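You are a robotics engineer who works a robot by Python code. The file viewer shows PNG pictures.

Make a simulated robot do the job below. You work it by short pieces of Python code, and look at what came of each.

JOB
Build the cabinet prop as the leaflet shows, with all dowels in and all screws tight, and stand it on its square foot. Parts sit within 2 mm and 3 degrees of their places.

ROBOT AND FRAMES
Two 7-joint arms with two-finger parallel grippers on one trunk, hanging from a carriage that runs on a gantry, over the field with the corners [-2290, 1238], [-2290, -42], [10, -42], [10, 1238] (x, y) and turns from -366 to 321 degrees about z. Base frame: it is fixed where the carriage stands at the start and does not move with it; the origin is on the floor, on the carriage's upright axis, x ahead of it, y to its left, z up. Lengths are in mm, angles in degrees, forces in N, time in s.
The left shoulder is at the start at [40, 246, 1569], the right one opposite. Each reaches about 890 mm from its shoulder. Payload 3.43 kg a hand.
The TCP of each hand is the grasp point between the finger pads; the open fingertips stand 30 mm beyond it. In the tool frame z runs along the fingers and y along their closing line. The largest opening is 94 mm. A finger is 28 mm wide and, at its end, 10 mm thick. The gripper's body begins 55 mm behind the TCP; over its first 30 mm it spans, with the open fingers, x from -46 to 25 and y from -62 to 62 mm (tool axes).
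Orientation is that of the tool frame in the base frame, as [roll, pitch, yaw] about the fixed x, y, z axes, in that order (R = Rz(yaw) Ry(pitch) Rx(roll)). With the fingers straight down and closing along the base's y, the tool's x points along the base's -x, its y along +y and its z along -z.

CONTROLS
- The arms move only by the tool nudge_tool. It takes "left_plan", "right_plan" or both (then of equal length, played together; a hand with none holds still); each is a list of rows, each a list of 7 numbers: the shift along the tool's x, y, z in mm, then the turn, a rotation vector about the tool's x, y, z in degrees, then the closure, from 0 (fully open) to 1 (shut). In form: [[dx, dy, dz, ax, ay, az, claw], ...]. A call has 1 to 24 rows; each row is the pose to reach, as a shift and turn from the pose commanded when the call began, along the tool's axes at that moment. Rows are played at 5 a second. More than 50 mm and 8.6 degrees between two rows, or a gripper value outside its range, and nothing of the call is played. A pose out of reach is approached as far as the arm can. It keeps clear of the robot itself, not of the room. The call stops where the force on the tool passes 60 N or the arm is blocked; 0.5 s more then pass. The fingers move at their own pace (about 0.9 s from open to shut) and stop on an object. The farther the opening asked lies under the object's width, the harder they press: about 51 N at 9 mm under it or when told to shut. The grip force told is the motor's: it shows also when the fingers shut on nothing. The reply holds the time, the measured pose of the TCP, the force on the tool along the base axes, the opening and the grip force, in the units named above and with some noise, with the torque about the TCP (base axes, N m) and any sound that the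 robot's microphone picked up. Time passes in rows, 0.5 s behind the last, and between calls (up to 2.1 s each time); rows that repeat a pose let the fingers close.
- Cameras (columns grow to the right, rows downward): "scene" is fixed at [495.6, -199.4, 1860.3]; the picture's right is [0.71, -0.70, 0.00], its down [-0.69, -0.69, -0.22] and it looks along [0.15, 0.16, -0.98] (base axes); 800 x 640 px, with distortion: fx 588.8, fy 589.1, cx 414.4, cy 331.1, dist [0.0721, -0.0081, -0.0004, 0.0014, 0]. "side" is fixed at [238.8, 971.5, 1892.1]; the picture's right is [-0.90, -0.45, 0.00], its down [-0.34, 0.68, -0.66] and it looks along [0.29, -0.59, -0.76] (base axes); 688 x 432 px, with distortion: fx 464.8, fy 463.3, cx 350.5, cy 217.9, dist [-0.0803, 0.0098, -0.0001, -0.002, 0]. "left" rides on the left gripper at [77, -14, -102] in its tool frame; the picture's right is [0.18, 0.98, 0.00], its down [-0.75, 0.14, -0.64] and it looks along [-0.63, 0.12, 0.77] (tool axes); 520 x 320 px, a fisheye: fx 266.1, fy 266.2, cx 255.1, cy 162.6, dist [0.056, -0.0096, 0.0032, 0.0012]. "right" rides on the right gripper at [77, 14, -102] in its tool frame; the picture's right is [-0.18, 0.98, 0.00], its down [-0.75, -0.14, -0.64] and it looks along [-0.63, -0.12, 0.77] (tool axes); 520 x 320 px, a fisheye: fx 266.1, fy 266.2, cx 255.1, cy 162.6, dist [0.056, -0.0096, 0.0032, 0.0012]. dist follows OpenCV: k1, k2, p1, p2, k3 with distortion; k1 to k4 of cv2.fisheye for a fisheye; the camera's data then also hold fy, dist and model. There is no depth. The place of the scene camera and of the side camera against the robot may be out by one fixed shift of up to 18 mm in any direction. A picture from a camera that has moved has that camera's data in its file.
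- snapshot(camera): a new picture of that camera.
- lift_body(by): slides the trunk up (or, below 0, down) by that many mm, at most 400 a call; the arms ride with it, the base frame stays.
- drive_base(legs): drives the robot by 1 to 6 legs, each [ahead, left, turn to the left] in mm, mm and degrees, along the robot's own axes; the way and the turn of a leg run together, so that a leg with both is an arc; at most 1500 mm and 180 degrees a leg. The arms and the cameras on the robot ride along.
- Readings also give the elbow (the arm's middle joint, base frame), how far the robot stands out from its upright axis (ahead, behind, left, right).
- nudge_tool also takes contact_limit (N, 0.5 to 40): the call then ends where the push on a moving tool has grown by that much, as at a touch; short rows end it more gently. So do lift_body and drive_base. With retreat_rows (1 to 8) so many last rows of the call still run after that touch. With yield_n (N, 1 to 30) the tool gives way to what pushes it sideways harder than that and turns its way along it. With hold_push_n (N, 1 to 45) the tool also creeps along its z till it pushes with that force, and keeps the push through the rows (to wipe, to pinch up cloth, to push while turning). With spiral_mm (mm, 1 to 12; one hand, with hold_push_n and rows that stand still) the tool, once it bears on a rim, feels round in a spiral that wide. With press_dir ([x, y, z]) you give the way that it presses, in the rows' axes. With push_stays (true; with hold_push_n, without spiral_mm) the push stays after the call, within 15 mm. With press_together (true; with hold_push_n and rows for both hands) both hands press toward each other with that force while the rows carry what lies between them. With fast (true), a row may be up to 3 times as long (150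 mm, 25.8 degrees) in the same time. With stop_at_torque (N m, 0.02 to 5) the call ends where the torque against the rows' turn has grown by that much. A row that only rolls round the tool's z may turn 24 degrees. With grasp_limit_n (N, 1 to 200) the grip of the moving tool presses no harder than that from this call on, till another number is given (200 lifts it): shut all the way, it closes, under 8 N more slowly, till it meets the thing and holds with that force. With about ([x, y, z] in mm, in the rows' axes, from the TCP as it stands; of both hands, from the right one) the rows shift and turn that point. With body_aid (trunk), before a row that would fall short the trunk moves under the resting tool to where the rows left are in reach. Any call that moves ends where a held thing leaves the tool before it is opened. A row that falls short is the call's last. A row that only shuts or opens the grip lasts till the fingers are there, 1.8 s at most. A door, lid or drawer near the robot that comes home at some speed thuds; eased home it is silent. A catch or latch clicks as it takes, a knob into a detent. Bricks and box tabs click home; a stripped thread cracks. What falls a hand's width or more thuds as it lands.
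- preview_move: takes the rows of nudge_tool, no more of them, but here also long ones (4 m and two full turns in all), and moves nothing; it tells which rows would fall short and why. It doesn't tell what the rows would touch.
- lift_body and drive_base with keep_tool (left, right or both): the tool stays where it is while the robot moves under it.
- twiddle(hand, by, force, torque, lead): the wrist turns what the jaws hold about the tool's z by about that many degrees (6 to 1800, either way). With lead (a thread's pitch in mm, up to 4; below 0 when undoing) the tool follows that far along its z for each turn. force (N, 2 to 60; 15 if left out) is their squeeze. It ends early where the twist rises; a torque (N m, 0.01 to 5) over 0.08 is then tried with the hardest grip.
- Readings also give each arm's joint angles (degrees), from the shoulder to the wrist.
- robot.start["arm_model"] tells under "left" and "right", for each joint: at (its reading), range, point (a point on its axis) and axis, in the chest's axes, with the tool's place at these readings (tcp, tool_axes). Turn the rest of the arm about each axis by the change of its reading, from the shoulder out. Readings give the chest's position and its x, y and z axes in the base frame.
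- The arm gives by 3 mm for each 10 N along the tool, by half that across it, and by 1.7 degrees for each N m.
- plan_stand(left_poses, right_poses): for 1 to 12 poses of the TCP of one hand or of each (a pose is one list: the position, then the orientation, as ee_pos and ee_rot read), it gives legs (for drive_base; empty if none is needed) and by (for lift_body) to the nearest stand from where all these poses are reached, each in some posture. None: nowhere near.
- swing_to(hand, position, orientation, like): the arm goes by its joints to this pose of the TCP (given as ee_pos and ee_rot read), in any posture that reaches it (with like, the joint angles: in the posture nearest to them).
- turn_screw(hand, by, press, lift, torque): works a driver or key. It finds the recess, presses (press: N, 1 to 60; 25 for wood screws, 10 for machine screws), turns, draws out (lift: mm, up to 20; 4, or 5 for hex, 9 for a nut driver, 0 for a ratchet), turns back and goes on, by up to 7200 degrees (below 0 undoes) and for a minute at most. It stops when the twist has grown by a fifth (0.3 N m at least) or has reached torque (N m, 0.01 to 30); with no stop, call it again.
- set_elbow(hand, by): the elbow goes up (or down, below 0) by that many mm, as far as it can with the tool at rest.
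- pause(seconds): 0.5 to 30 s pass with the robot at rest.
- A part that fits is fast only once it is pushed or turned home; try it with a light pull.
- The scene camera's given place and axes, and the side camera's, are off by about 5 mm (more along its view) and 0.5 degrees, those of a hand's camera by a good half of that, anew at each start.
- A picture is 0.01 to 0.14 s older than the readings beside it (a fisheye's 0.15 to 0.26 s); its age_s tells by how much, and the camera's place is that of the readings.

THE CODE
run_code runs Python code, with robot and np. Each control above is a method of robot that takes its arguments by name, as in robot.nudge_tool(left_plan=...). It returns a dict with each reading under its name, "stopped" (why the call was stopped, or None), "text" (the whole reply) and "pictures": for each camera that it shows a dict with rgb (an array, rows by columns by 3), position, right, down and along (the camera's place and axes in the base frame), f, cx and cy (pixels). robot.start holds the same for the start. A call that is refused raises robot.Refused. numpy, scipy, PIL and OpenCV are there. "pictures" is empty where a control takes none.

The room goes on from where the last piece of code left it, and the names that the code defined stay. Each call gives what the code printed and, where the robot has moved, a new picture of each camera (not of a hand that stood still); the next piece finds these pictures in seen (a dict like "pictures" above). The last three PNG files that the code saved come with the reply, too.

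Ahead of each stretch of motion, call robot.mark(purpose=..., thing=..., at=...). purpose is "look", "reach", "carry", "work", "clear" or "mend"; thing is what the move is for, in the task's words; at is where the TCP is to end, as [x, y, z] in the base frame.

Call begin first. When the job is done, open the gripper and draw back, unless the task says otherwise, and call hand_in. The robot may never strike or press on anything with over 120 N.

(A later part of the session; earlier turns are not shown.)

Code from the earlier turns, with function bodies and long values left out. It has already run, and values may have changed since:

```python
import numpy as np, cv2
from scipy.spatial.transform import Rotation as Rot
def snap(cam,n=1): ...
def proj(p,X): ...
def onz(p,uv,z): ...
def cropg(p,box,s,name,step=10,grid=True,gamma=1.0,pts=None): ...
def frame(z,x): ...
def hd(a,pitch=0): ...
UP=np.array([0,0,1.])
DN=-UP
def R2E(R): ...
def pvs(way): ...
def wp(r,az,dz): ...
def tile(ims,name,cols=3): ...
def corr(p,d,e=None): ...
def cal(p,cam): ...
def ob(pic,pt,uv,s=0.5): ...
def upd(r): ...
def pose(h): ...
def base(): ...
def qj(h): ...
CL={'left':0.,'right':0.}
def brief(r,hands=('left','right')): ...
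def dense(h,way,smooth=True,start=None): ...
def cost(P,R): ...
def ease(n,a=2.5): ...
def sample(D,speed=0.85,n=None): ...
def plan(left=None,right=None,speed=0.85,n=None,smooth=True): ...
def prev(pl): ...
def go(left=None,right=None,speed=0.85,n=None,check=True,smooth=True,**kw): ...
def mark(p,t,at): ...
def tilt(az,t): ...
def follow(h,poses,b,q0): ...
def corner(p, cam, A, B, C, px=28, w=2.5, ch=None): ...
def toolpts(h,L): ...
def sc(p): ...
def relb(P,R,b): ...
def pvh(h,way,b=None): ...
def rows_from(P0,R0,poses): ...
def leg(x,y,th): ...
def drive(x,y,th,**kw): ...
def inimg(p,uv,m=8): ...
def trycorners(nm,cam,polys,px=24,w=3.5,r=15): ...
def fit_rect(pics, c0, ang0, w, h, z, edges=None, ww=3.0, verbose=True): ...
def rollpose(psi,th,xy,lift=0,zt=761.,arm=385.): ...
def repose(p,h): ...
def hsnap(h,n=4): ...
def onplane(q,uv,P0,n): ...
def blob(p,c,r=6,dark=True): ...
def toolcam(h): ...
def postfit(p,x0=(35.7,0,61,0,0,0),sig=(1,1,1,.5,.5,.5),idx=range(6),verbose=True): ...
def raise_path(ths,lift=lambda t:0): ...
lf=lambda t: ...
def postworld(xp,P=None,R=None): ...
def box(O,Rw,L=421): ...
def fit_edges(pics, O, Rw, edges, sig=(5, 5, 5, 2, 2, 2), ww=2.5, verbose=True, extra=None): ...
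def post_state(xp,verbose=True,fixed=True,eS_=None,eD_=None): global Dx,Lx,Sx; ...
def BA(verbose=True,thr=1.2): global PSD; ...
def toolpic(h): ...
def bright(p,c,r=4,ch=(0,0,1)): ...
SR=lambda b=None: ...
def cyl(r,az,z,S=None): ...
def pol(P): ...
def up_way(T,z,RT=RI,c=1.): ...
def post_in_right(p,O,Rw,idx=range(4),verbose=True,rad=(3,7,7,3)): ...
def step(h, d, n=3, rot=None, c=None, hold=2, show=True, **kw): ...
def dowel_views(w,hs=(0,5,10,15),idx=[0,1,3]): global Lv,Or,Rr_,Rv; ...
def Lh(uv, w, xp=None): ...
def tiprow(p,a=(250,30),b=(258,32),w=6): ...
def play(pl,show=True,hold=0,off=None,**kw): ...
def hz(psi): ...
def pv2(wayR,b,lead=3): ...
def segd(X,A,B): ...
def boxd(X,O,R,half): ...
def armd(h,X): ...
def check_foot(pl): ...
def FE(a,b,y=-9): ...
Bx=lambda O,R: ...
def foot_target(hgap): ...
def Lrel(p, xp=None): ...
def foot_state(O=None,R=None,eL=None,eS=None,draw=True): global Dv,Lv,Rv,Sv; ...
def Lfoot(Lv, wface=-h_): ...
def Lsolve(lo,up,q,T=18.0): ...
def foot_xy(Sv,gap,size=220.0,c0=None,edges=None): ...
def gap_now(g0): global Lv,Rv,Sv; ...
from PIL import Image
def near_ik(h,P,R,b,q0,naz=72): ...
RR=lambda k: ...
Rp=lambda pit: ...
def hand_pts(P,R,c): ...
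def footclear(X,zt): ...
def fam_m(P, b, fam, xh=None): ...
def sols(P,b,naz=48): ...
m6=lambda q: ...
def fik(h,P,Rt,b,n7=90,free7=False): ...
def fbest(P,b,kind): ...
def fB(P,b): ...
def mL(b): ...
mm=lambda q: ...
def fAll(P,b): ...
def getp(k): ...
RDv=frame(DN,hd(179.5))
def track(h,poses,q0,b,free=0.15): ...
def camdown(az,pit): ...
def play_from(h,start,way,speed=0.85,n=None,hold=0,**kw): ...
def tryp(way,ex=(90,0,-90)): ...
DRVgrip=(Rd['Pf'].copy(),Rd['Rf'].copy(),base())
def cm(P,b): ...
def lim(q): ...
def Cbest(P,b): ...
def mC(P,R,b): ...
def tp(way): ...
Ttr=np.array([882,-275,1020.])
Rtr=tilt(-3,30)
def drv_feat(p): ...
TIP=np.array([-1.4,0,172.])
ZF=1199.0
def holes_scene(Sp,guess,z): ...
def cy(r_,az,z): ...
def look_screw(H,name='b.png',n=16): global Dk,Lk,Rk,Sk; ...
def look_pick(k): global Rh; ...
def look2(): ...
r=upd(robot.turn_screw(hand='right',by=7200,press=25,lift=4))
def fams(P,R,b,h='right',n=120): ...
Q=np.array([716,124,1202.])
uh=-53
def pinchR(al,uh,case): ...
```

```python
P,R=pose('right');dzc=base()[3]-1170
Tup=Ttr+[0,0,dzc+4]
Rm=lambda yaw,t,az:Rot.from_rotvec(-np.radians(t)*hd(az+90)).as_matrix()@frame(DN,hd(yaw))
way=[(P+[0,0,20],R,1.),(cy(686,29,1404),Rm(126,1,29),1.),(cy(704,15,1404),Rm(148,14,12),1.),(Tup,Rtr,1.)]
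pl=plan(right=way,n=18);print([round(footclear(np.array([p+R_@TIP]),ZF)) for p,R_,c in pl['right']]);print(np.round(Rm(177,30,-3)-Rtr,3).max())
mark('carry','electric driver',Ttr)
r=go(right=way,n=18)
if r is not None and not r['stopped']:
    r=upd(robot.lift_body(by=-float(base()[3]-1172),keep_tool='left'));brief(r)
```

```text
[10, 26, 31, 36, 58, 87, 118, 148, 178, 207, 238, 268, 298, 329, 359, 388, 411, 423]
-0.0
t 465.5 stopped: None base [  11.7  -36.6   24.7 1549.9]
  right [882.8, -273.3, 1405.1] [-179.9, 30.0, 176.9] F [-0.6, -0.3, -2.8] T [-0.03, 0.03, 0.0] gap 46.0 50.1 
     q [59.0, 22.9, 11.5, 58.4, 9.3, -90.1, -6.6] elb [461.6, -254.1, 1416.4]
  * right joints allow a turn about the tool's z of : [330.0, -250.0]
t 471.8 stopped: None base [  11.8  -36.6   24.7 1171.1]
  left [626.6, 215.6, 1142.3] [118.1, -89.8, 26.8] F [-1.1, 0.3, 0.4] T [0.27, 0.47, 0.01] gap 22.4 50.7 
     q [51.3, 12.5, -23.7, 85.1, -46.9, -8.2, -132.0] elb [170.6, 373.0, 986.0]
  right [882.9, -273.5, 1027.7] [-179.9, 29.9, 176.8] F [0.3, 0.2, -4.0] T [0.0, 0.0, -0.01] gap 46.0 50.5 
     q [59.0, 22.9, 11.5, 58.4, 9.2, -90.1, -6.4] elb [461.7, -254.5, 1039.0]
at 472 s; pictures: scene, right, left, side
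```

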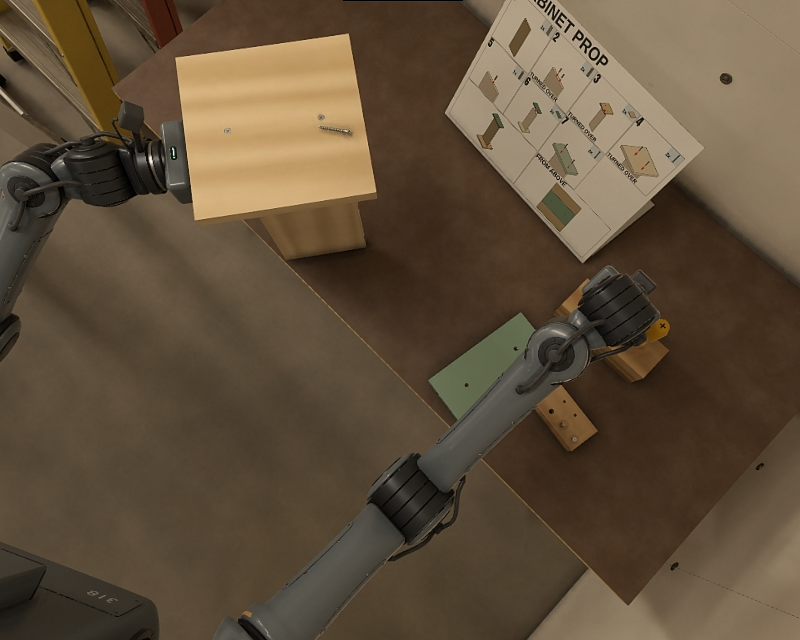

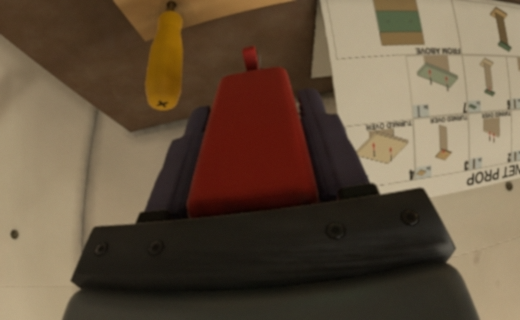

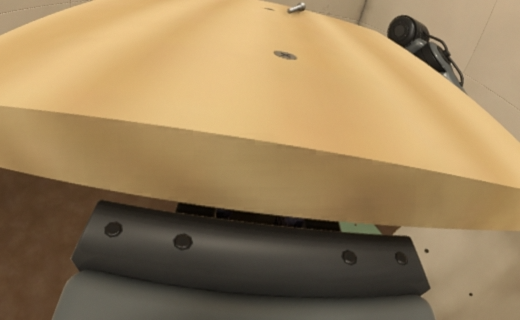

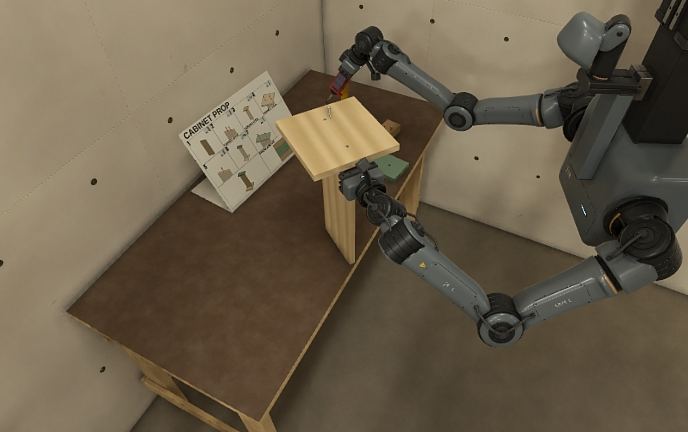

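```python
mark('carry','electric driver',DRVgrip[0])
r=drive(10,-42,54,keep_tool='both')
HOLE=np.array([918.3,-269.2,830.2])
Tst=HOLE+[0,0,13]-RDv@TIP
way=[([912,-272,1026],tilt(-2,20),1.),(Tst,RDv,1.)]
pl=plan(right=way,n=9);print([np.round(p+R_@TIP).tolist() for p,R_,c in pl['right']]);print(prev(pl))
```

```text
t 475.3 stopped: None base [   7.6  -40.6   45.8 1172.7]
  left [626.9, 217.2, 1144.0] [16.9, -89.3, 128.3] F [1.2, -1.5, 0.7] T [0.04, 0.03, -0.07] gap 22.4 51.1 
     q [65.5, -11.3, -37.1, 54.5, -44.8, 5.3, -141.4] elb [136.4, 323.7, 1060.9]
  right [885.9, -273.1, 1026.8] [179.9, 29.8, 177.4] F [-0.2, 0.9, -3.5] T [0.01, 0.05, 0.02] gap 46.0 50.9 
     q [37.9, 38.5, 39.6, 77.5, 10.2, -99.7, -14.3] elb [496.4, -213.4, 988.8]
  * cut short : leg 1
[[974.0, -276.0, 876.0], [976.0, -275.0, 871.0], [974.0, -274.0, 866.0], [965.0, -273.0, 861.0], [955.0, -272.0, 857.0], [944.0, -271.0, 852.0], [932.0, -270.0, 848.0], [923.0, -270.0, 845.0], [918.0, -269.0, 843.0]]
every row is in reach
at 475 s; pictures: scene, left, side
```

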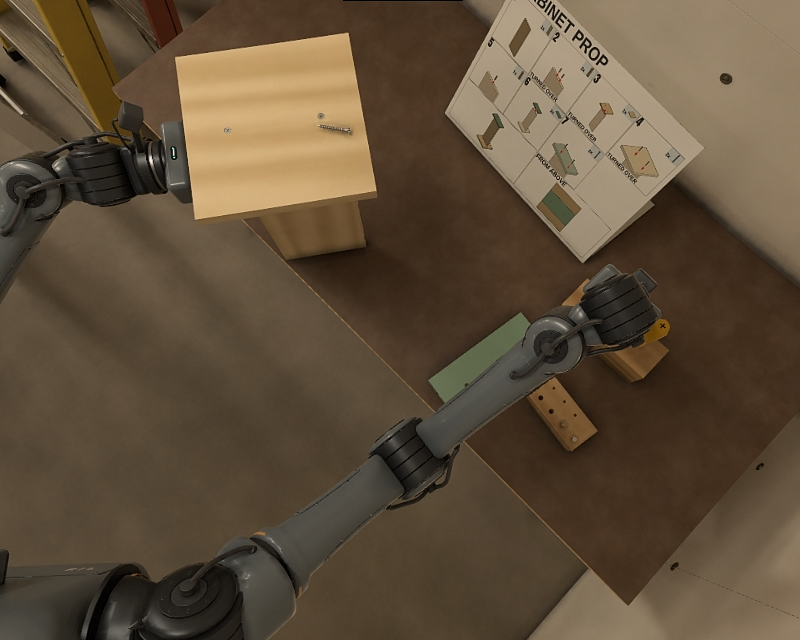

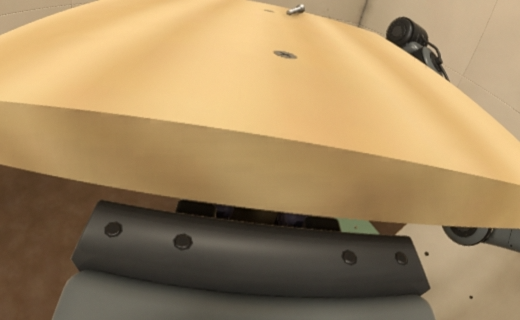

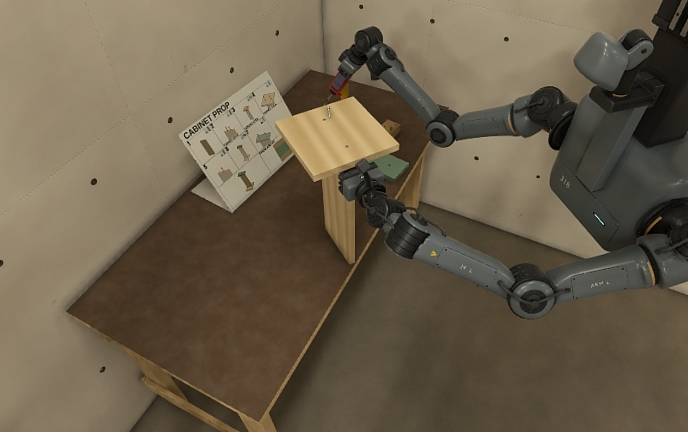

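```python
r=drive(9,-40,54,keep_tool='both')
pl=plan(right=way,n=9);print(prev(pl))
if abs(base()[2]-54)<1.5:
    r=go(right=way,n=9,hold=2)
    Rh=hsnap('right',16);qh=cal(Rh,'right');tip=Rh['Pf']+Rh['Rf']@TIP;print('tip',tip,R2E(Rh['Rf']))
    Sh_=snap('scene',12)
    tile([cropg(Rh,(235,25,285,75),14,None,gamma=0.7,step=5,pts=proj(qh,[HOLE,tip,np.r_[tip[:2],830.2]])),cropg(Sh_,(580,285,630,335),14,None,gamma=0.7,step=5,pts=proj(cal(Sh_,'scene'),[HOLE,tip]))],'b.png',2)
```

```text
t 476.6 stopped: None base [   9.   -36.7   48.4 1171.7]
  left [627.0, 217.4, 1144.0] [18.4, -89.3, 126.8] F [-0.4, -0.2, 0.5] T [0.0, 0.01, -0.01] gap 22.4 51.0 
     q [67.5, -14.3, -38.8, 50.2, -44.4, 7.8, -141.9] elb [133.2, 319.4, 1071.0]
  right [884.6, -273.0, 1026.2] [179.8, 29.8, 177.5] F [0.0, 0.8, -2.9] T [0.0, 0.04, 0.01] gap 46.0 51.0 
     q [35.3, 40.0, 44.0, 78.7, 10.1, -100.6, -15.6] elb [500.1, -207.6, 984.6]
  * cut short : leg 1
every row is in reach
at 477 s; pictures: scene, side
```

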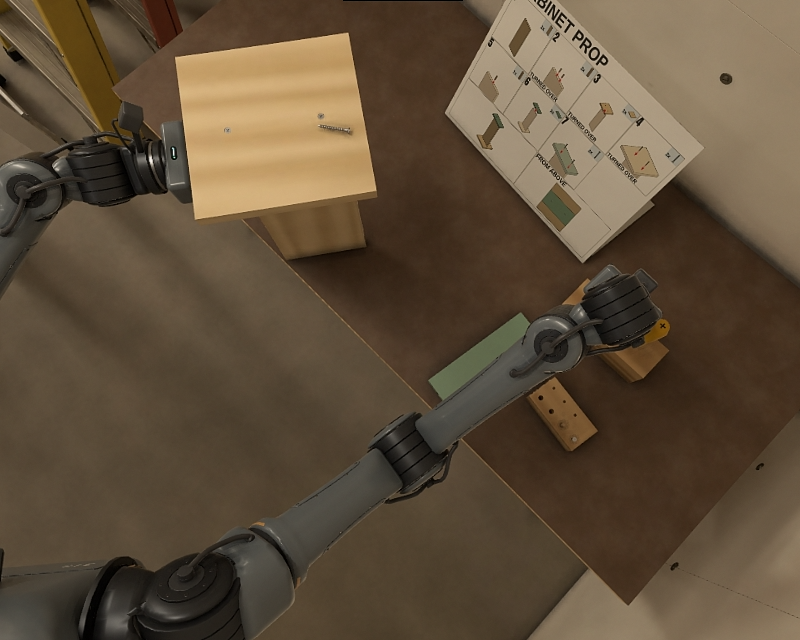

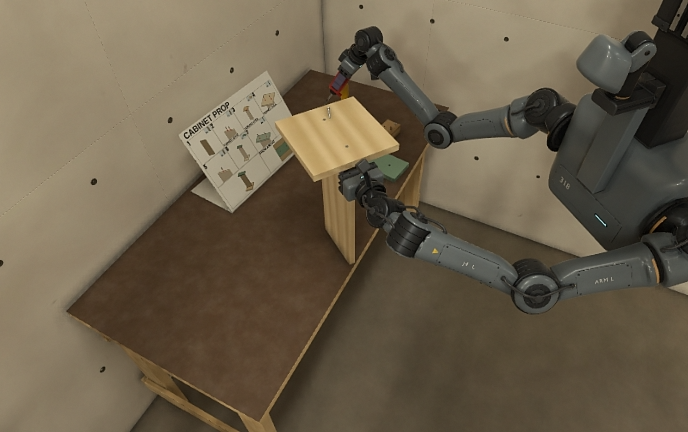

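```python
print(r['text'][-250:])
r=go(right=[([940,-272,1020],tilt(-2,20),1.)],n=5)
if r is not None:
    r=drive(9,-39,54,keep_tool='both');print(r['text'][-120:])
way=[(Tst,RDv,1.)]
pl=plan(right=way,n=8);print([np.round(p+R_@TIP).tolist() for p,R_,c in pl['right']]);print(prev(pl))
if base()[2]>52:
    r=go(right=way,n=8,hold=2)
    Rh=hsnap('right',16);qh=cal(Rh,'right');tip=Rh['Pf']+Rh['Rf']@TIP;print('tip',tip,R2E(Rh['Rf']))
    Sh_=snap('scene',12)
    tile([cropg(Rh,(235,25,285,75),14,None,gamma=0.7,step=5,pts=proj(qh,[HOLE,tip,np.r_[tip[:2],830.2]])),cropg(Sh_,(580,285,630,335),14,None,gamma=0.7,step=5,pts=proj(cal(Sh_,'scene'),[HOLE,tip]))],'b.png',2)
```

```text
t (down, up): [-325.0, 456.0]
robot x, y, heading: [9.0, -36.7, 48.4]
stands out: [642.0, 94.0, 316.0, 851.0]
chest position: [7.3, -38.4, 1171.7]
chest axes: [[0.6658, 0.7461, 0.0], [-0.7461, 0.6658, 0.0003], [0.0002, -0.0002, 1.0]]
cut short: leg 1
t 478.2 stopped: None base [   9.   -36.7   48.4 1171.7]
  right [940.1, -271.5, 1022.5] [-179.9, 19.9, 178.2] F [0.2, -0.1, -4.3] T [0.01, 0.03, -0.02] gap 46.0 50.8 
     q [54.1, 49.5, 30.2, 48.0, 6.5, -95.9, -12.3] elb [539.8, -213.5, 1070.9]
  * right joints allow a turn about the tool's z of : [240.0, -220.0]
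t 479.8 stopped: None base [   6.9  -41.3   53.6 1171.7]
  left [625.7, 215.1, 1142.9] [0.3, -89.3, 144.7] F [-2.2, 1.8, 1.2] T [-0.01, -0.19, -0.03] gap 22.4 51.3 
     q [73.2, -21.7, -42.8, 38.0, -43.5, 15.6, -143.3] elb [128.1, 292.9, 1105.5]
  right [939.2, -274.2, 1021.3] [-179.8, 19.9, 177.9] F [0.3, -0.3, -2.5] T [-0.03, 0.0, 0.01] gap 46.0 50.7 
     q [45.0, 53.8, 40.3, 52.6, 7.7, -98.1, -15.0] elb [551.8, -200.8, 1057.8]
 position: [6.8, -38.6, 1171.7]
chest axes: [[0.5919, 0.806, -0.0001], [-0.806, 0.5919, 0.0004], [0.0004, -0.0002, 1.0]]
[[994.0, -276.0, 858.0], [984.0, -275.0, 855.0], [972.0, -274.0, 852.0], [959.0, -273.0, 849.0], [946.0, -272.0, 847.0], [934.0, -271.0, 845.0], [923.0, -270.0, 844.0], [918.0, -269.0, 843.0]]
every row is in reach
t 483.1 stopped: None base [   6.9  -41.3   53.6 1176.5]
  right [917.3, -268.8, 1014.9] [-180.0, 0.0, 179.2] F [0.1, 0.6, -3.4] T [0.01, -0.02, -0.02] gap 46.0 50.4 
     q [76.7, 60.9, 7.4, 16.8, 22.4, -101.1, -28.7] elb [566.6, -197.9, 1170.4]
  * left_mean force : [0.79, -0.5, 0.77]
  * right_mean force : [0.11, -0.08, -3.36]
  * right joints allow a turn about the tool's z of : [200.0, -180.0]
tip [ 918.53 -268.82  842.99] [-179.9953821712785, 0.005819390672754208, 179.2459880840228]
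at 483 s; pictures: scene, right, left, side, b.png
```

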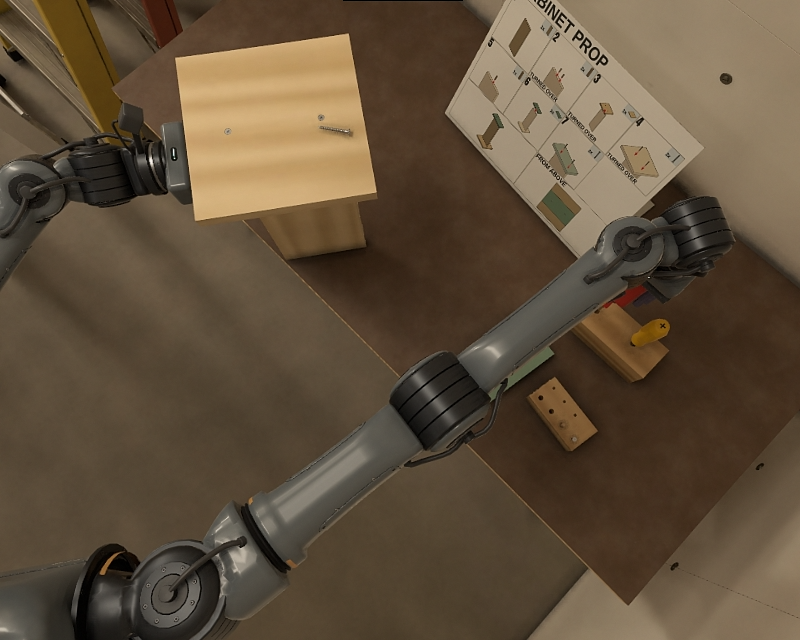

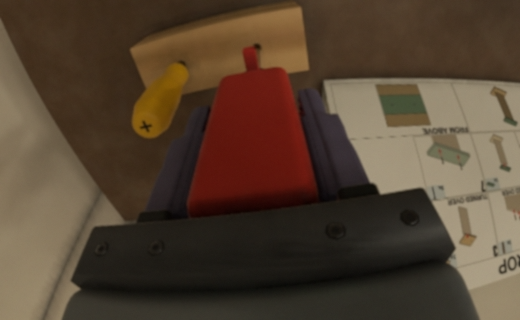

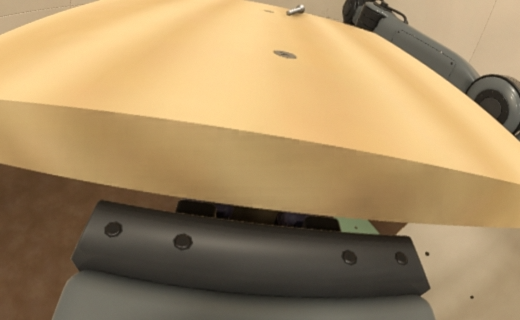

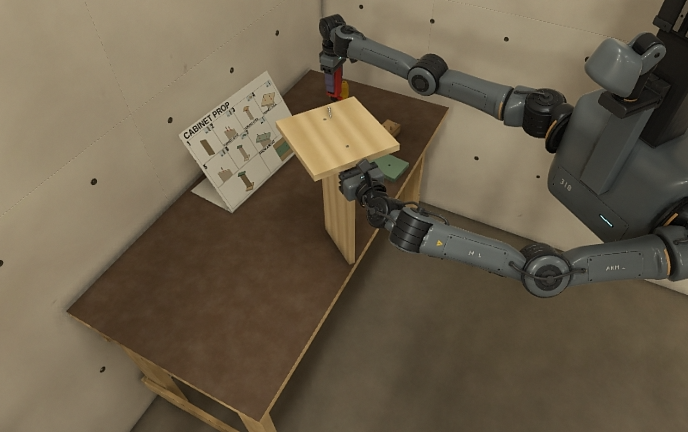

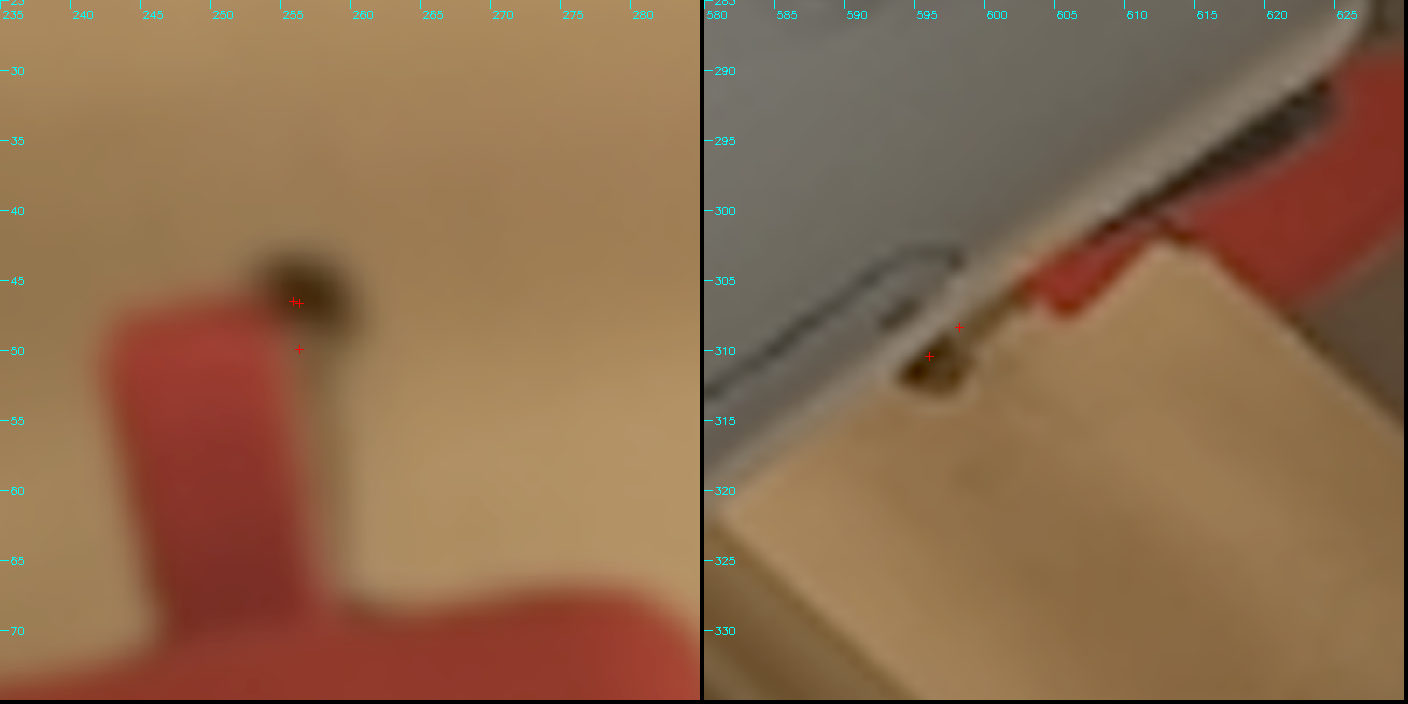

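```python
r=step('right',[-0.6,-0.3,-80],n=12,hold=1,contact_limit=5);print(r['text'][-200:])
```

```text
t 485.0 stopped: stopped in row 5 (right hand): the force on the tool changed by as much as was asked; the commanded pose now lies on the row's line, as far along as the tool got base [   6.9  -41.3   53.6 1176.3]
  right [917.7, -268.3, 990.2] [-180.0, 0.3, 179.4] F [1.5, -0.3, -3.8] T [-0.02, -0.09, 0.0] gap 46.0 50.3 
     q [73.2, 60.1, 10.7, 16.6, 25.8, -98.8, -31.7] elb [570.3, -194.0, 1159.4]
  * right joints allow a turn about the tool's z of : [200.0, -180.0]
  * stopped in row 5 (right hand) : the force on the tool changed by as much as was asked; the commanded pose now lies on the row's line, as far along as the tool got
5918, 0.0001], [0.0001, -0.0001, 1.0]]
stopped in row 5 (right hand): the force on the tool changed by as much as was asked; the commanded pose now lies on the row's line, as far along as the tool got
at 485 s; pictures: scene, right, side
```

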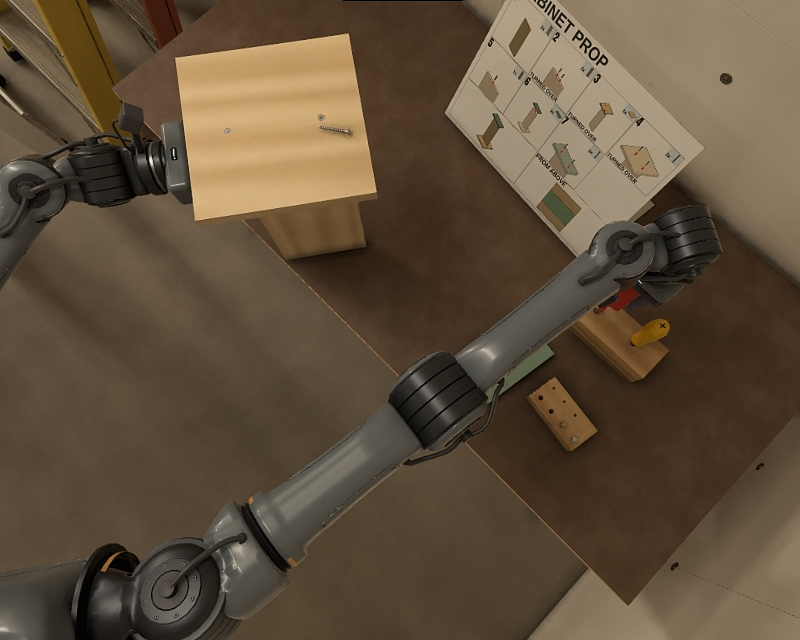

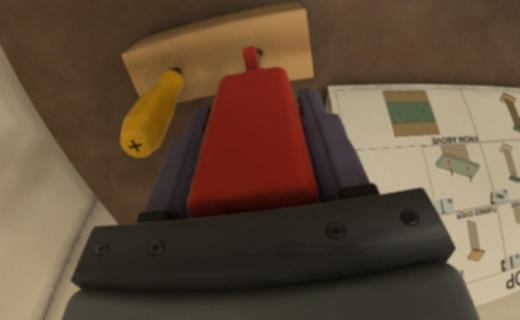

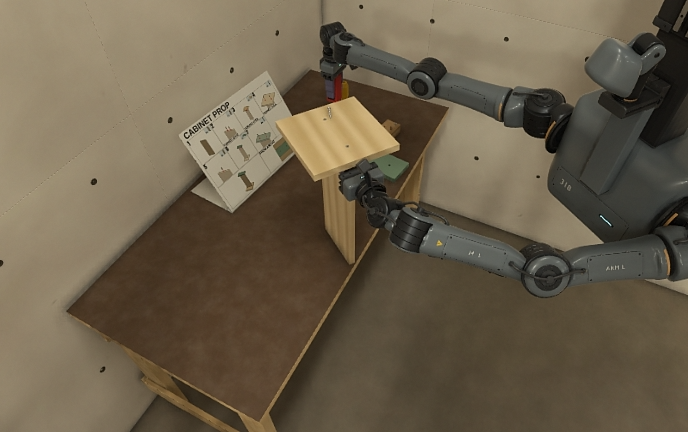

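```python
r=step('right',[0.8,0,-55],n=9,hold=1,contact_limit=6)
```

```text
t 487.8 stopped: None base [   6.9  -41.3   53.6 1178.3]
  right [918.3, -270.4, 937.3] [179.9, 0.0, 179.4] F [1.1, 0.4, -0.3] T [0.01, -0.11, 0.01] gap 46.0 50.7 
     q [66.1, 59.5, 20.0, 15.0, 17.2, -93.3, -24.3] elb [567.7, -198.2, 1138.9]
  * right joints allow a turn about the tool's z of : [200.0, -180.0]
at 488 s; pictures: scene, right, side
```

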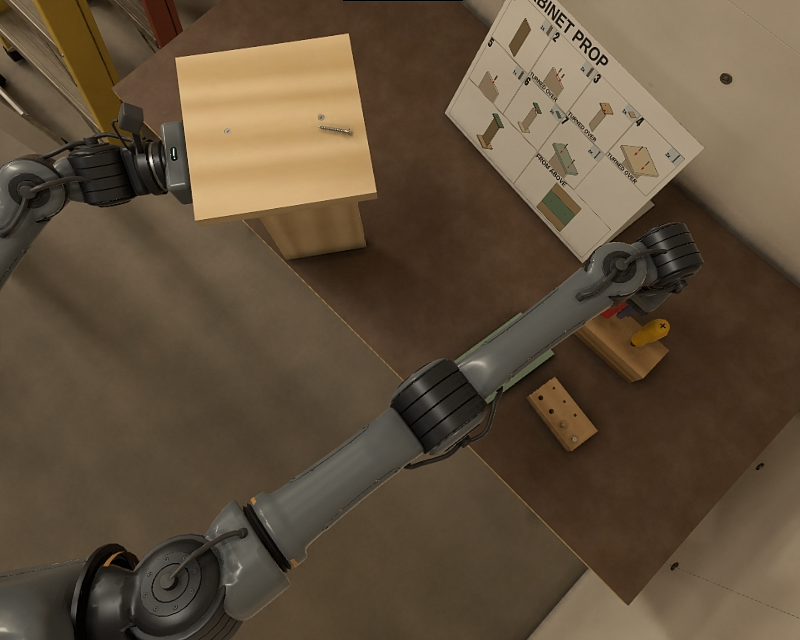

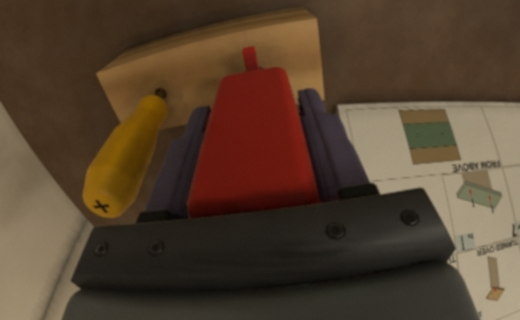

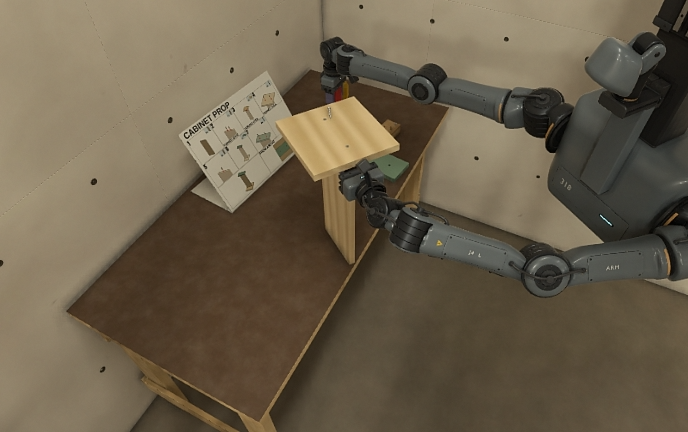

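```python
Sp=snap('scene',24);Lp=hsnap('left',16)
Image.fromarray(cropg(Sp,(310,115,360,145),20,None,step=5)).save('c.png')
b=base()
for case in 'AB':
  for al in (40,45,55):
    R=pinchR(al,-53,case);P=Q-R@[-14 if case=='A' else 14,0,28]
    for dz in (0,40):
        s=fik('right',P+[0,0,dz],R,b,180);print(case,al,dz,np.round(s[s[:,7].argmax()]))
```

```text
A 40 0 [ -42.  131.   12.   48.   68.   94.  -30.   16.  534. -163. 1328.]
A 40 40 [ -39.  131.   17.   47.   57.   99.  -36.   16.  529. -166. 1338.]
A 45 0 [ -42.  128.   14.   50.   64.   93.  -34.   19.  538. -176. 1320.]
A 45 40 [ -38.  129.   17.   49.   51.   96.  -42.   18.  530. -180. 1335.]
A 55 0 [ -41.  122.   19.   54.   53.   90.  -44.   25.  542. -202. 1302.]
A 55 40 [ -34.  124.   18.   56.   31.   92.  -60.   23.  530. -210. 1326.]
B 40 0 [ -42.  131.   12.   48.   68.   94.  150.   16.  534. -163. 1328.]
B 40 40 [ -39.  131.   17.   47.   57.   99.  144.   16.  529. -166. 1338.]
B 45 0 [ -42.  128.   14.   50.   64.   93.  146.   19.  538. -176. 1320.]
B 45 40 [ -38.  129.   17.   49.   51.   96.  138.   18.  530. -180. 1335.]
B 55 0 [ -41.  122.   19.   54.   53.   90.  136.   25.  542. -202. 1302.]
B 55 40 [ -34.  124.   18.   56.   31.   92.  120.   23.  530. -210. 1326.]
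at 488 s; pictures: c.png
```

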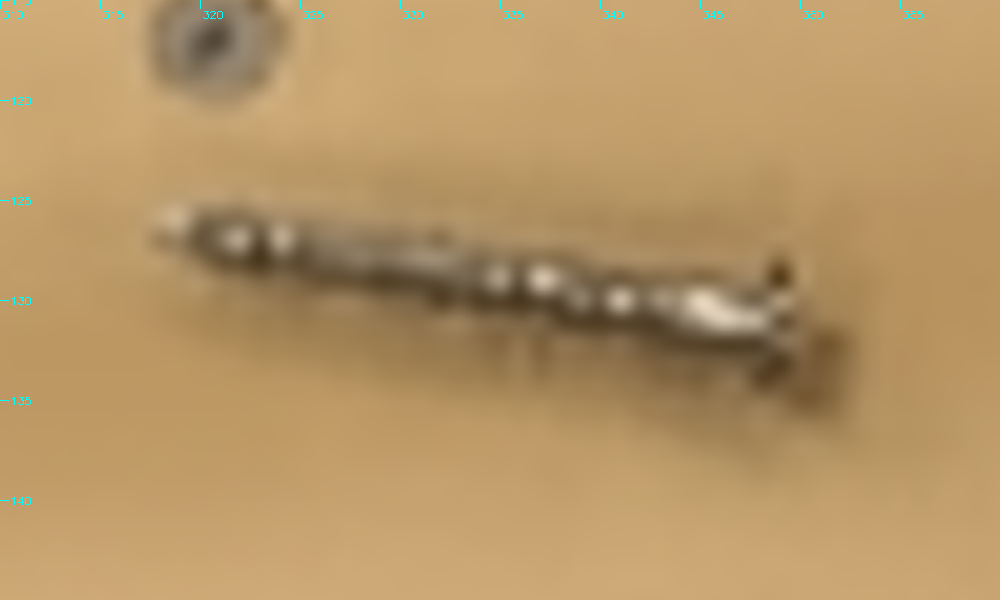

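```python
qs=cal(Sp,'scene');ZF=1199.0
Ft=onz(qs,np.array([(317.6,126.3)]),ZF+1.8)[0];Fh=onz(qs,np.array([(349.4,131.3)]),ZF+4)[0];u=Fh-Ft;uh=np.degrees(np.arctan2(u[1],u[0]));print(Ft,Fh,np.linalg.norm(u),uh)
AL=45;SCC=11.5;CORN=np.array([-14,0,30.5])
RP=pinchR(AL,uh,'A');Qc=np.r_[(Fh-SCC*hd(uh))[:2],ZF];TP=Qc-RP@CORN;print(TP,R2E(RP))
P,R=pose('right')
def rollR(az,pit,roll):
    # roll 0: camera down, 90: camera right, 180: camera up
    R0=camdown(az,pit);return Rot.from_rotvec(-np.radians(roll)*R0[:,2]).as_matrix()@R0
print(np.round(rollR(30,-30,90)[:,0],2),np.round(rollR(uh+180,-45,180)-RP,3).max())
c0=0.33
w0=[(np.array([914,-269,1035.]),R,c0)]
cands2={
 'a':w0+[([920,-262,1140],rollR(0,-45,10),c0),([860,-150,1260],rollR(30,-10,80),.5),([790,0,1295],rollR(85,-25,140),.7),(TP+[0,0,22],RP,.75)],
 'b':w0+[([900,-255,1130],rollR(5,-50,15),c0),([820,-140,1240],rollR(35,-20,90),.5),([770,10,1290],rollR(85,-30,145),.7),(TP+[0,0,22],RP,.75)],
 'c':w0+[([930,-265,1150],rollR(0,-35,5),c0),([880,-190,1260],rollR(15,0,60),.4),([800,-70,1300],rollR(55,-15,120),.6),([760,50,1290],rollR(100,-35,160),.7),(TP+[0,0,22],RP,.75)],
}
CLs=CL['right']
for k,w in cands2.items():
    pl=plan(right=w);print(k,len(pl['right']),prev(pl)[:200],min(round(footclear(hand_pts(p,R_,c),ZF)) for p,R_,c in pl['right']))
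```

```text
[ 699.79  147.46 1200.8 ] [ 722.41  113.89 1203.  ] 40.539608033553854 -56.026682628493276
[ 722.5   113.75 1230.47] [180.0, -45.0, 123.97331737150674]
[ 0.5  -0.87 -0.  ] -0.0
a 46 right hand would fall short: row 16, 17, 18, 19, 20, 21, 22, 23, 24 (row 16: joint 6, 7 at its end (1 is at the shoulder); short by 27.0 mm and 14.0 degrees; another posture of the arm reaches the las 22
b 45 right hand would fall short: row 14, 15, 16, 17, 18, 19, 20, 21, 22, 23, 24 (row 14: joint 6 at its end (1 is at the shoulder); short by 12.0 mm and 6.0 degrees; another posture of the arm reaches the 22
c 48 right hand would fall short: row 16, 17, 18, 19, 20, 21, 22, 23, 24 (row 16: joint 6, 7 at its end (1 is at the shoulder); short by 27.0 mm and 16.0 degrees; another posture of the arm reaches the las 22
at 488 s; pictures: scene, side
```

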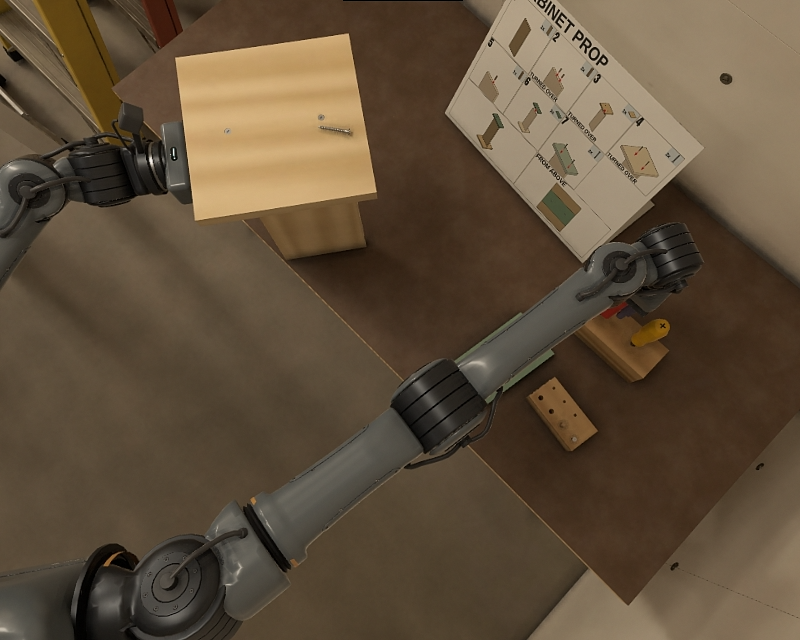

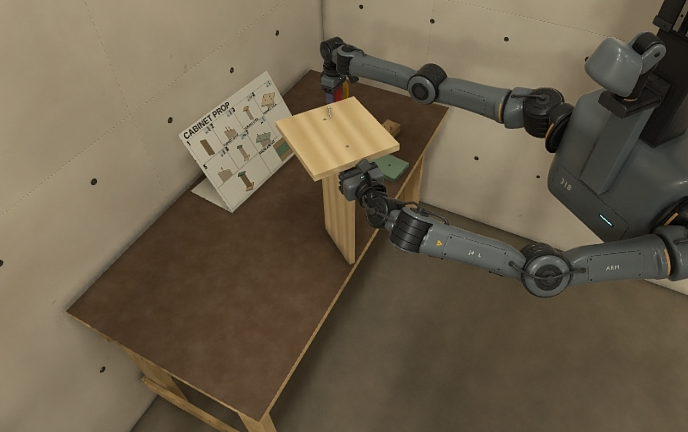

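```python
cands2={}
for pit in (0,15,30):
  for roll1 in (30,70):
    cands2[(pit,roll1)]=w0+[([915,-262,1110],rollR(-5,-45,5),c0),([880,-225,1180],rollR(10,pit,roll1),.4),([810,-100,1250],rollR(55,pit*0.7,110),.55),([770,20,1290],rollR(100,-15,155),.7),(TP+[0,0,22],RP,.75)]
for k,w in cands2.items():
    pl=plan(right=w);print(k,len(pl['right']),prev(pl)[:150],min(round(footclear(hand_pts(p,R_,c),ZF)) for p,R_,c in pl['right']))
```

```text
(0, 30) 47 right hand would fall short: row 15, 16, 17, 18, 19, 20, 21, 22, 23, 24 (row 15: joint 6, 7 at its end (1 is at the shoulder); short by 7.0 mm and 4.0 22
(0, 70) 47 right hand would fall short: row 15, 16, 17, 18, 19, 20, 21, 22, 23, 24 (row 15: joint 6, 7 at its end (1 is at the shoulder); short by 7.0 mm and 3.0 22
(15, 30) 47 right hand would fall short: row 15, 16, 17, 18, 19, 20, 21, 22, 23, 24 (row 15: joint 6, 7 at its end (1 is at the shoulder); short by 15.0 mm and 7. 22
(15, 70) 47 every row is in reach 22
(30, 30) 48 every row is in reach 22
(30, 70) 47 every row is in reach 22
at 488 s; pictures: scene, side
```

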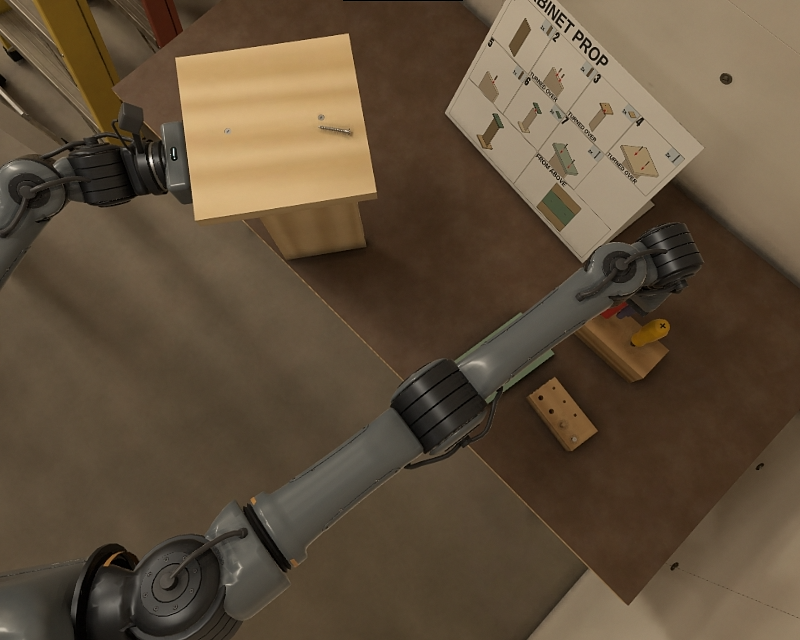

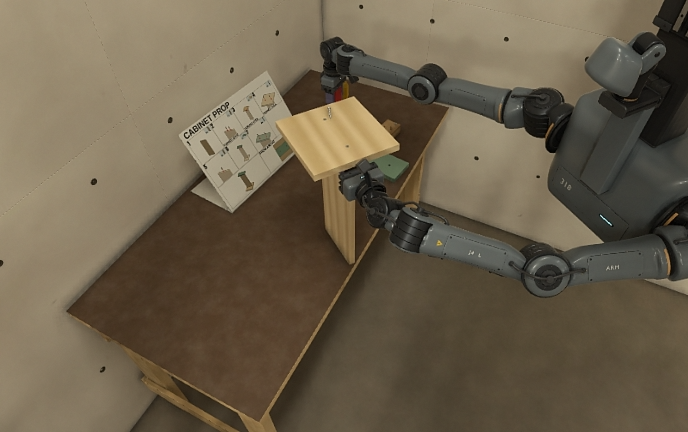

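```python
P,R=pose('right')
mark('clear','electric driver',[914,-269,1035])
r=play({'right':[(P,R,c0)]})
w=[(np.array([916.5,-269.5,1000.]),R,c0),(np.array([914,-269,1035.]),R,c0),([915,-262,1110],rollR(-5,-45,5),c0),([880,-225,1180],rollR(10,23,70),.4),([810,-100,1250],rollR(55,16,110),.55),([770,20,1290],rollR(100,-15,155),.7),(TP+[0,0,22],RP,.75)]
pl=plan(right=w,n=47,speed=0.9);print(prev(pl));print(max(np.degrees(Rot.from_matrix(a[1].T@b_[1]).magnitude()) for a,b_ in zip(pl['right'][:-1],pl['right'][1:])))
rows=pl['right']
r=play({'right':rows[:24]})
print(prev({'right':rows[24:]}))
```

```text
t 488.5 stopped: None base [   6.9  -41.3   53.6 1178.2]
  right [917.9, -267.7, 935.9] [179.9, -0.1, 179.4] F [0.0, 0.2, 0.0] T [0.0, 0.01, 0.0] gap 63.0 0.0 
     q [65.5, 59.1, 20.3, 15.6, 18.7, -93.6, -25.5] elb [567.1, -196.9, 1134.3]
  * left_mean force : [-0.1, -0.01, 0.23]
  * right_mean force : [0.34, -0.2, 0.22]
  * right joints allow a turn about the tool's z of : [200.0, -180.0]
every row is in reach
7.180810924363104
t 494.3 stopped: None base [   6.9  -41.3   53.6 1174.5]
  right [867.7, -211.5, 1192.2] [-65.4, 9.9, -65.5] F [-0.7, 1.1, 0.8] T [0.01, -0.01, 0.0] gap 53.2 0.0 
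     q [45.5, 23.5, 87.7, 95.4, -66.4, -28.1, -75.6] elb [488.9, -79.0, 966.8]
  * right joints allow a turn about the tool's z of : [260.0, -160.0]
every row is in reach
at 494 s; pictures: scene, right, side
```

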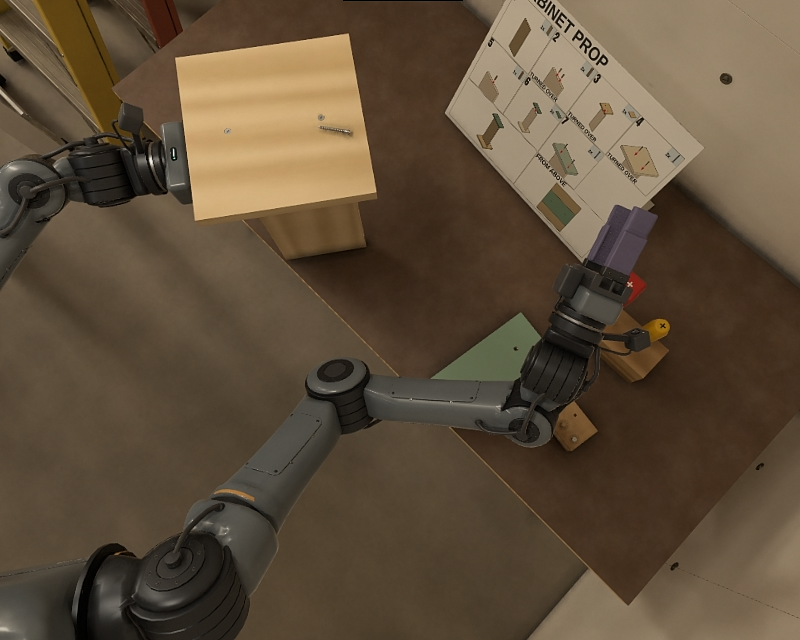

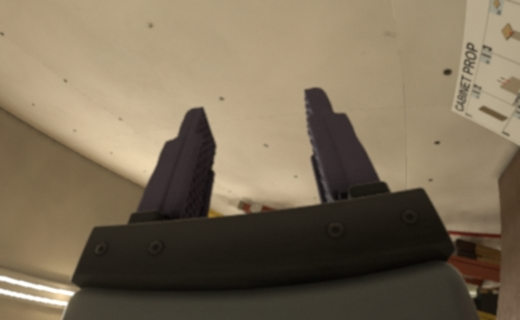

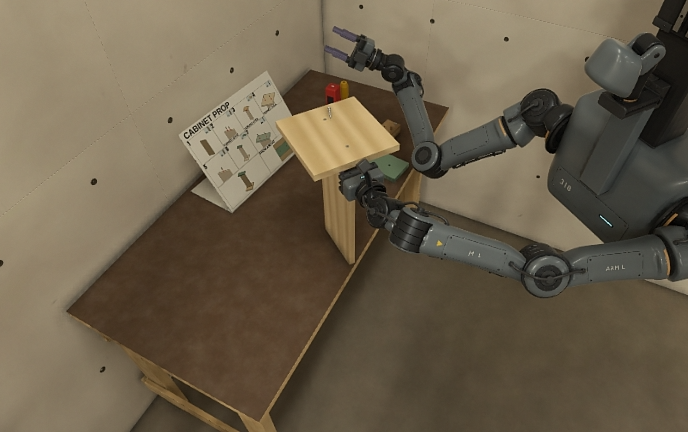

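```python
b=base()
for i in (24,28,32,36,40,46):
    p,R_,c=rows[i];s=fik('right',p,R_,b,36);s=s[np.argsort(s[:,6])]
    print(i,np.round(p),np.round(R_[:,2],2));print(np.round(s[::2]).astype(int))
```

```text
24 [ 859. -192. 1204.] [0.82 0.41 0.41]
[[ 125   29  124   98  -55 -101 -170    2  522  -70 1325]
 [  58   25   93   92  -82  -38  -80    2  514  -57 1017]
 [  20   30   73   98  -50  -12  -60   34  449 -189  917]
 [ -11   41   64  101  -20   -2  -40   43  404 -326  938]
 [ 153  133 -118  102   -5    0  -30   14  392 -381  979]
 [ -45   53   63  102   10    0  -20   21  388 -421 1035]
 [ 114  122 -113  101   25   -3  -10   25  393 -444 1101]
 [  88  117 -104  100   40   -7    0   30  407 -445 1172]
 [  19  119  -74   95   71  -27   20   13  459 -369 1306]
 [ 104   24   94   96   65 -102  110   13  533  -20 1245]
 [ 111   21  101  100   35  -99  130   16  519  -13 1281]
 [ 117   21  108  102    5  -98  150   17  512  -19 1305]
 [ 122   23  116  101  -25  -98  170    2  513  -38 1320]]
28 [ 813. -106. 1247.] [0.58 0.76 0.29]
[[  20   42   68   97  -70   -5  -60   14  482 -229  960]
 [ -25   54   68  102  -30   12  -40   41  426 -379 1010]
 [ -48   58   74  103  -11   15  -30   18  410 -422 1066]
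 [ 107  119  -98  103    8   15  -20   28  403 -444 1131]
 [  49  120  -75  101   45    7    0   27  416 -421 1274]
 [ 102   12   92  103   11 -115  150    0  497   42 1243]]
32 [ 793.  -52. 1271.] [0.26 0.95 0.15]
[[   8   62   56   86  -66   21  -70   18  501 -312 1044]
 [ 162  113 -116   90  -47   30  -60    8  478 -363 1071]
 [ 136  110 -103   92  -29   35  -50   34  460 -396 1107]
 [  84  111  -78   93    6   37  -30   36  440 -422 1191]
 [  40  116  -60   90   42   32  -10   31  442 -398 1282]
 [  -4  129  -57   82   82    9   10    2  472 -295 1367]]
36 [ 779.   -5. 1288.] [-0.05  0.99 -0.1 ]
[[  42   86    1   69  -69   46  -90   15  524 -324 1177]
 [  58   97  -34   77  -38   56  -70   46  498 -361 1208]
 [  42  105  -33   80   -8   59  -50   42  481 -373 1243]
 [  26  111  -33   79   23   58  -30   36  475 -365 1280]
 [   8  117  -34   74   53   52  -10   30  482 -334 1314]]
40 [ 759.   46. 1287.] [-0.28  0.88 -0.38]
[[ 146   62 -132   45  -83   75 -130    1  531 -231 1310]
 [ 151   65 -136   52  -73   74 -120   11  528 -251 1306]
 [ 157   67 -144   57  -62   74 -110    3  522 -268 1304]
 [ -17  113   28   62  -50   75 -100   34  517 -282 1304]
 [  -7  113   11   67  -25   76  -80   34  506 -300 1308]
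 [  -4  115    0   69    1   76  -60   32  501 -304 1314]
 [  -8  117   -5   67   28   76  -40   30  504 -295 1319]
 [ -16  118   -5   61   53   75  -20   29  514 -275 1317]
 [ -28  119    1   50   75   74    0    9  530 -248 1304]]
46 [ 723.  114. 1252.] [-0.4   0.59 -0.71]
[[ -39  145   10   43  -74  103 -160    2  501 -104 1372]
 [ -33  138   17   52  -58   91 -140    9  503 -151 1376]
 [ -28  135   14   59  -38   87 -120   12  501 -182 1377]
 [ -24  133    8   63  -14   86 -100   14  499 -199 1377]
 [ -24  133    4   64   10   86  -80   14  501 -204 1372]
 [ -27  132    3   60   34   87  -60   15  510 -199 1361]
 [ -34  130    8   53   55   90  -40   17  524 -187 1340]
 [ -46  127   25   44   72   99  -20   12  543 -170 1304]
 [ -55  126   44   40   77  110  -10    5  552 -158 1280]]
at 494 s; pictures: none, as the robot has not moved
```

```python
mark('mend','screw',TP)
rows2=rows[24:-1]+[(TP+[0,0,24],RP,.75)]
r=play({'right':rows2},hold=1)
def look_pinch():
    global Rk,Lk,Dk,Sk
    Rk=hsnap('right',16);Lk=hsnap('left',16);Sk=snap('scene',16);Dk=snap('side',8)
    cn=Rk['Pf']+Rk['Rf']@CORN;print('corner',np.round(cn,1),'target',np.round(Qc,1),np.round(R2E(Rk['Rf']),2))
    tile([cropg(Rk,(180,30,330,150),6,None,pts=proj(cal(Rk,'right'),[Ft,Fh,cn,np.r_[cn[:2],ZF+3]])),cropg(Lk,(260,0,335,40),12,None,step=5,pts=proj(cal(Lk,'left'),[Ft,Fh,cn]))],'b.png',2)
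look_pinch()
```

```text
t 499.4 stopped: None base [   6.9  -41.3   53.6 1176.3]
  right [721.6, 114.1, 1256.7] [-179.7, -45.3, 123.9] F [1.0, 0.0, 0.3] T [0.01, 0.0, -0.02] gap 23.7 0.1 
     q [-24.2, 133.5, 10.0, 62.6, -23.4, 86.6, -107.5] elb [500.5, -195.0, 1378.6]
  * right joints allow a turn about the tool's z of : [270.0, -150.0]
corner [ 714.8  123.9 1225.7] target [ 716.   123.4 1199. ] [-179.75  -45.32  123.94]
at 500 s; pictures: scene, right, side, b.png
```

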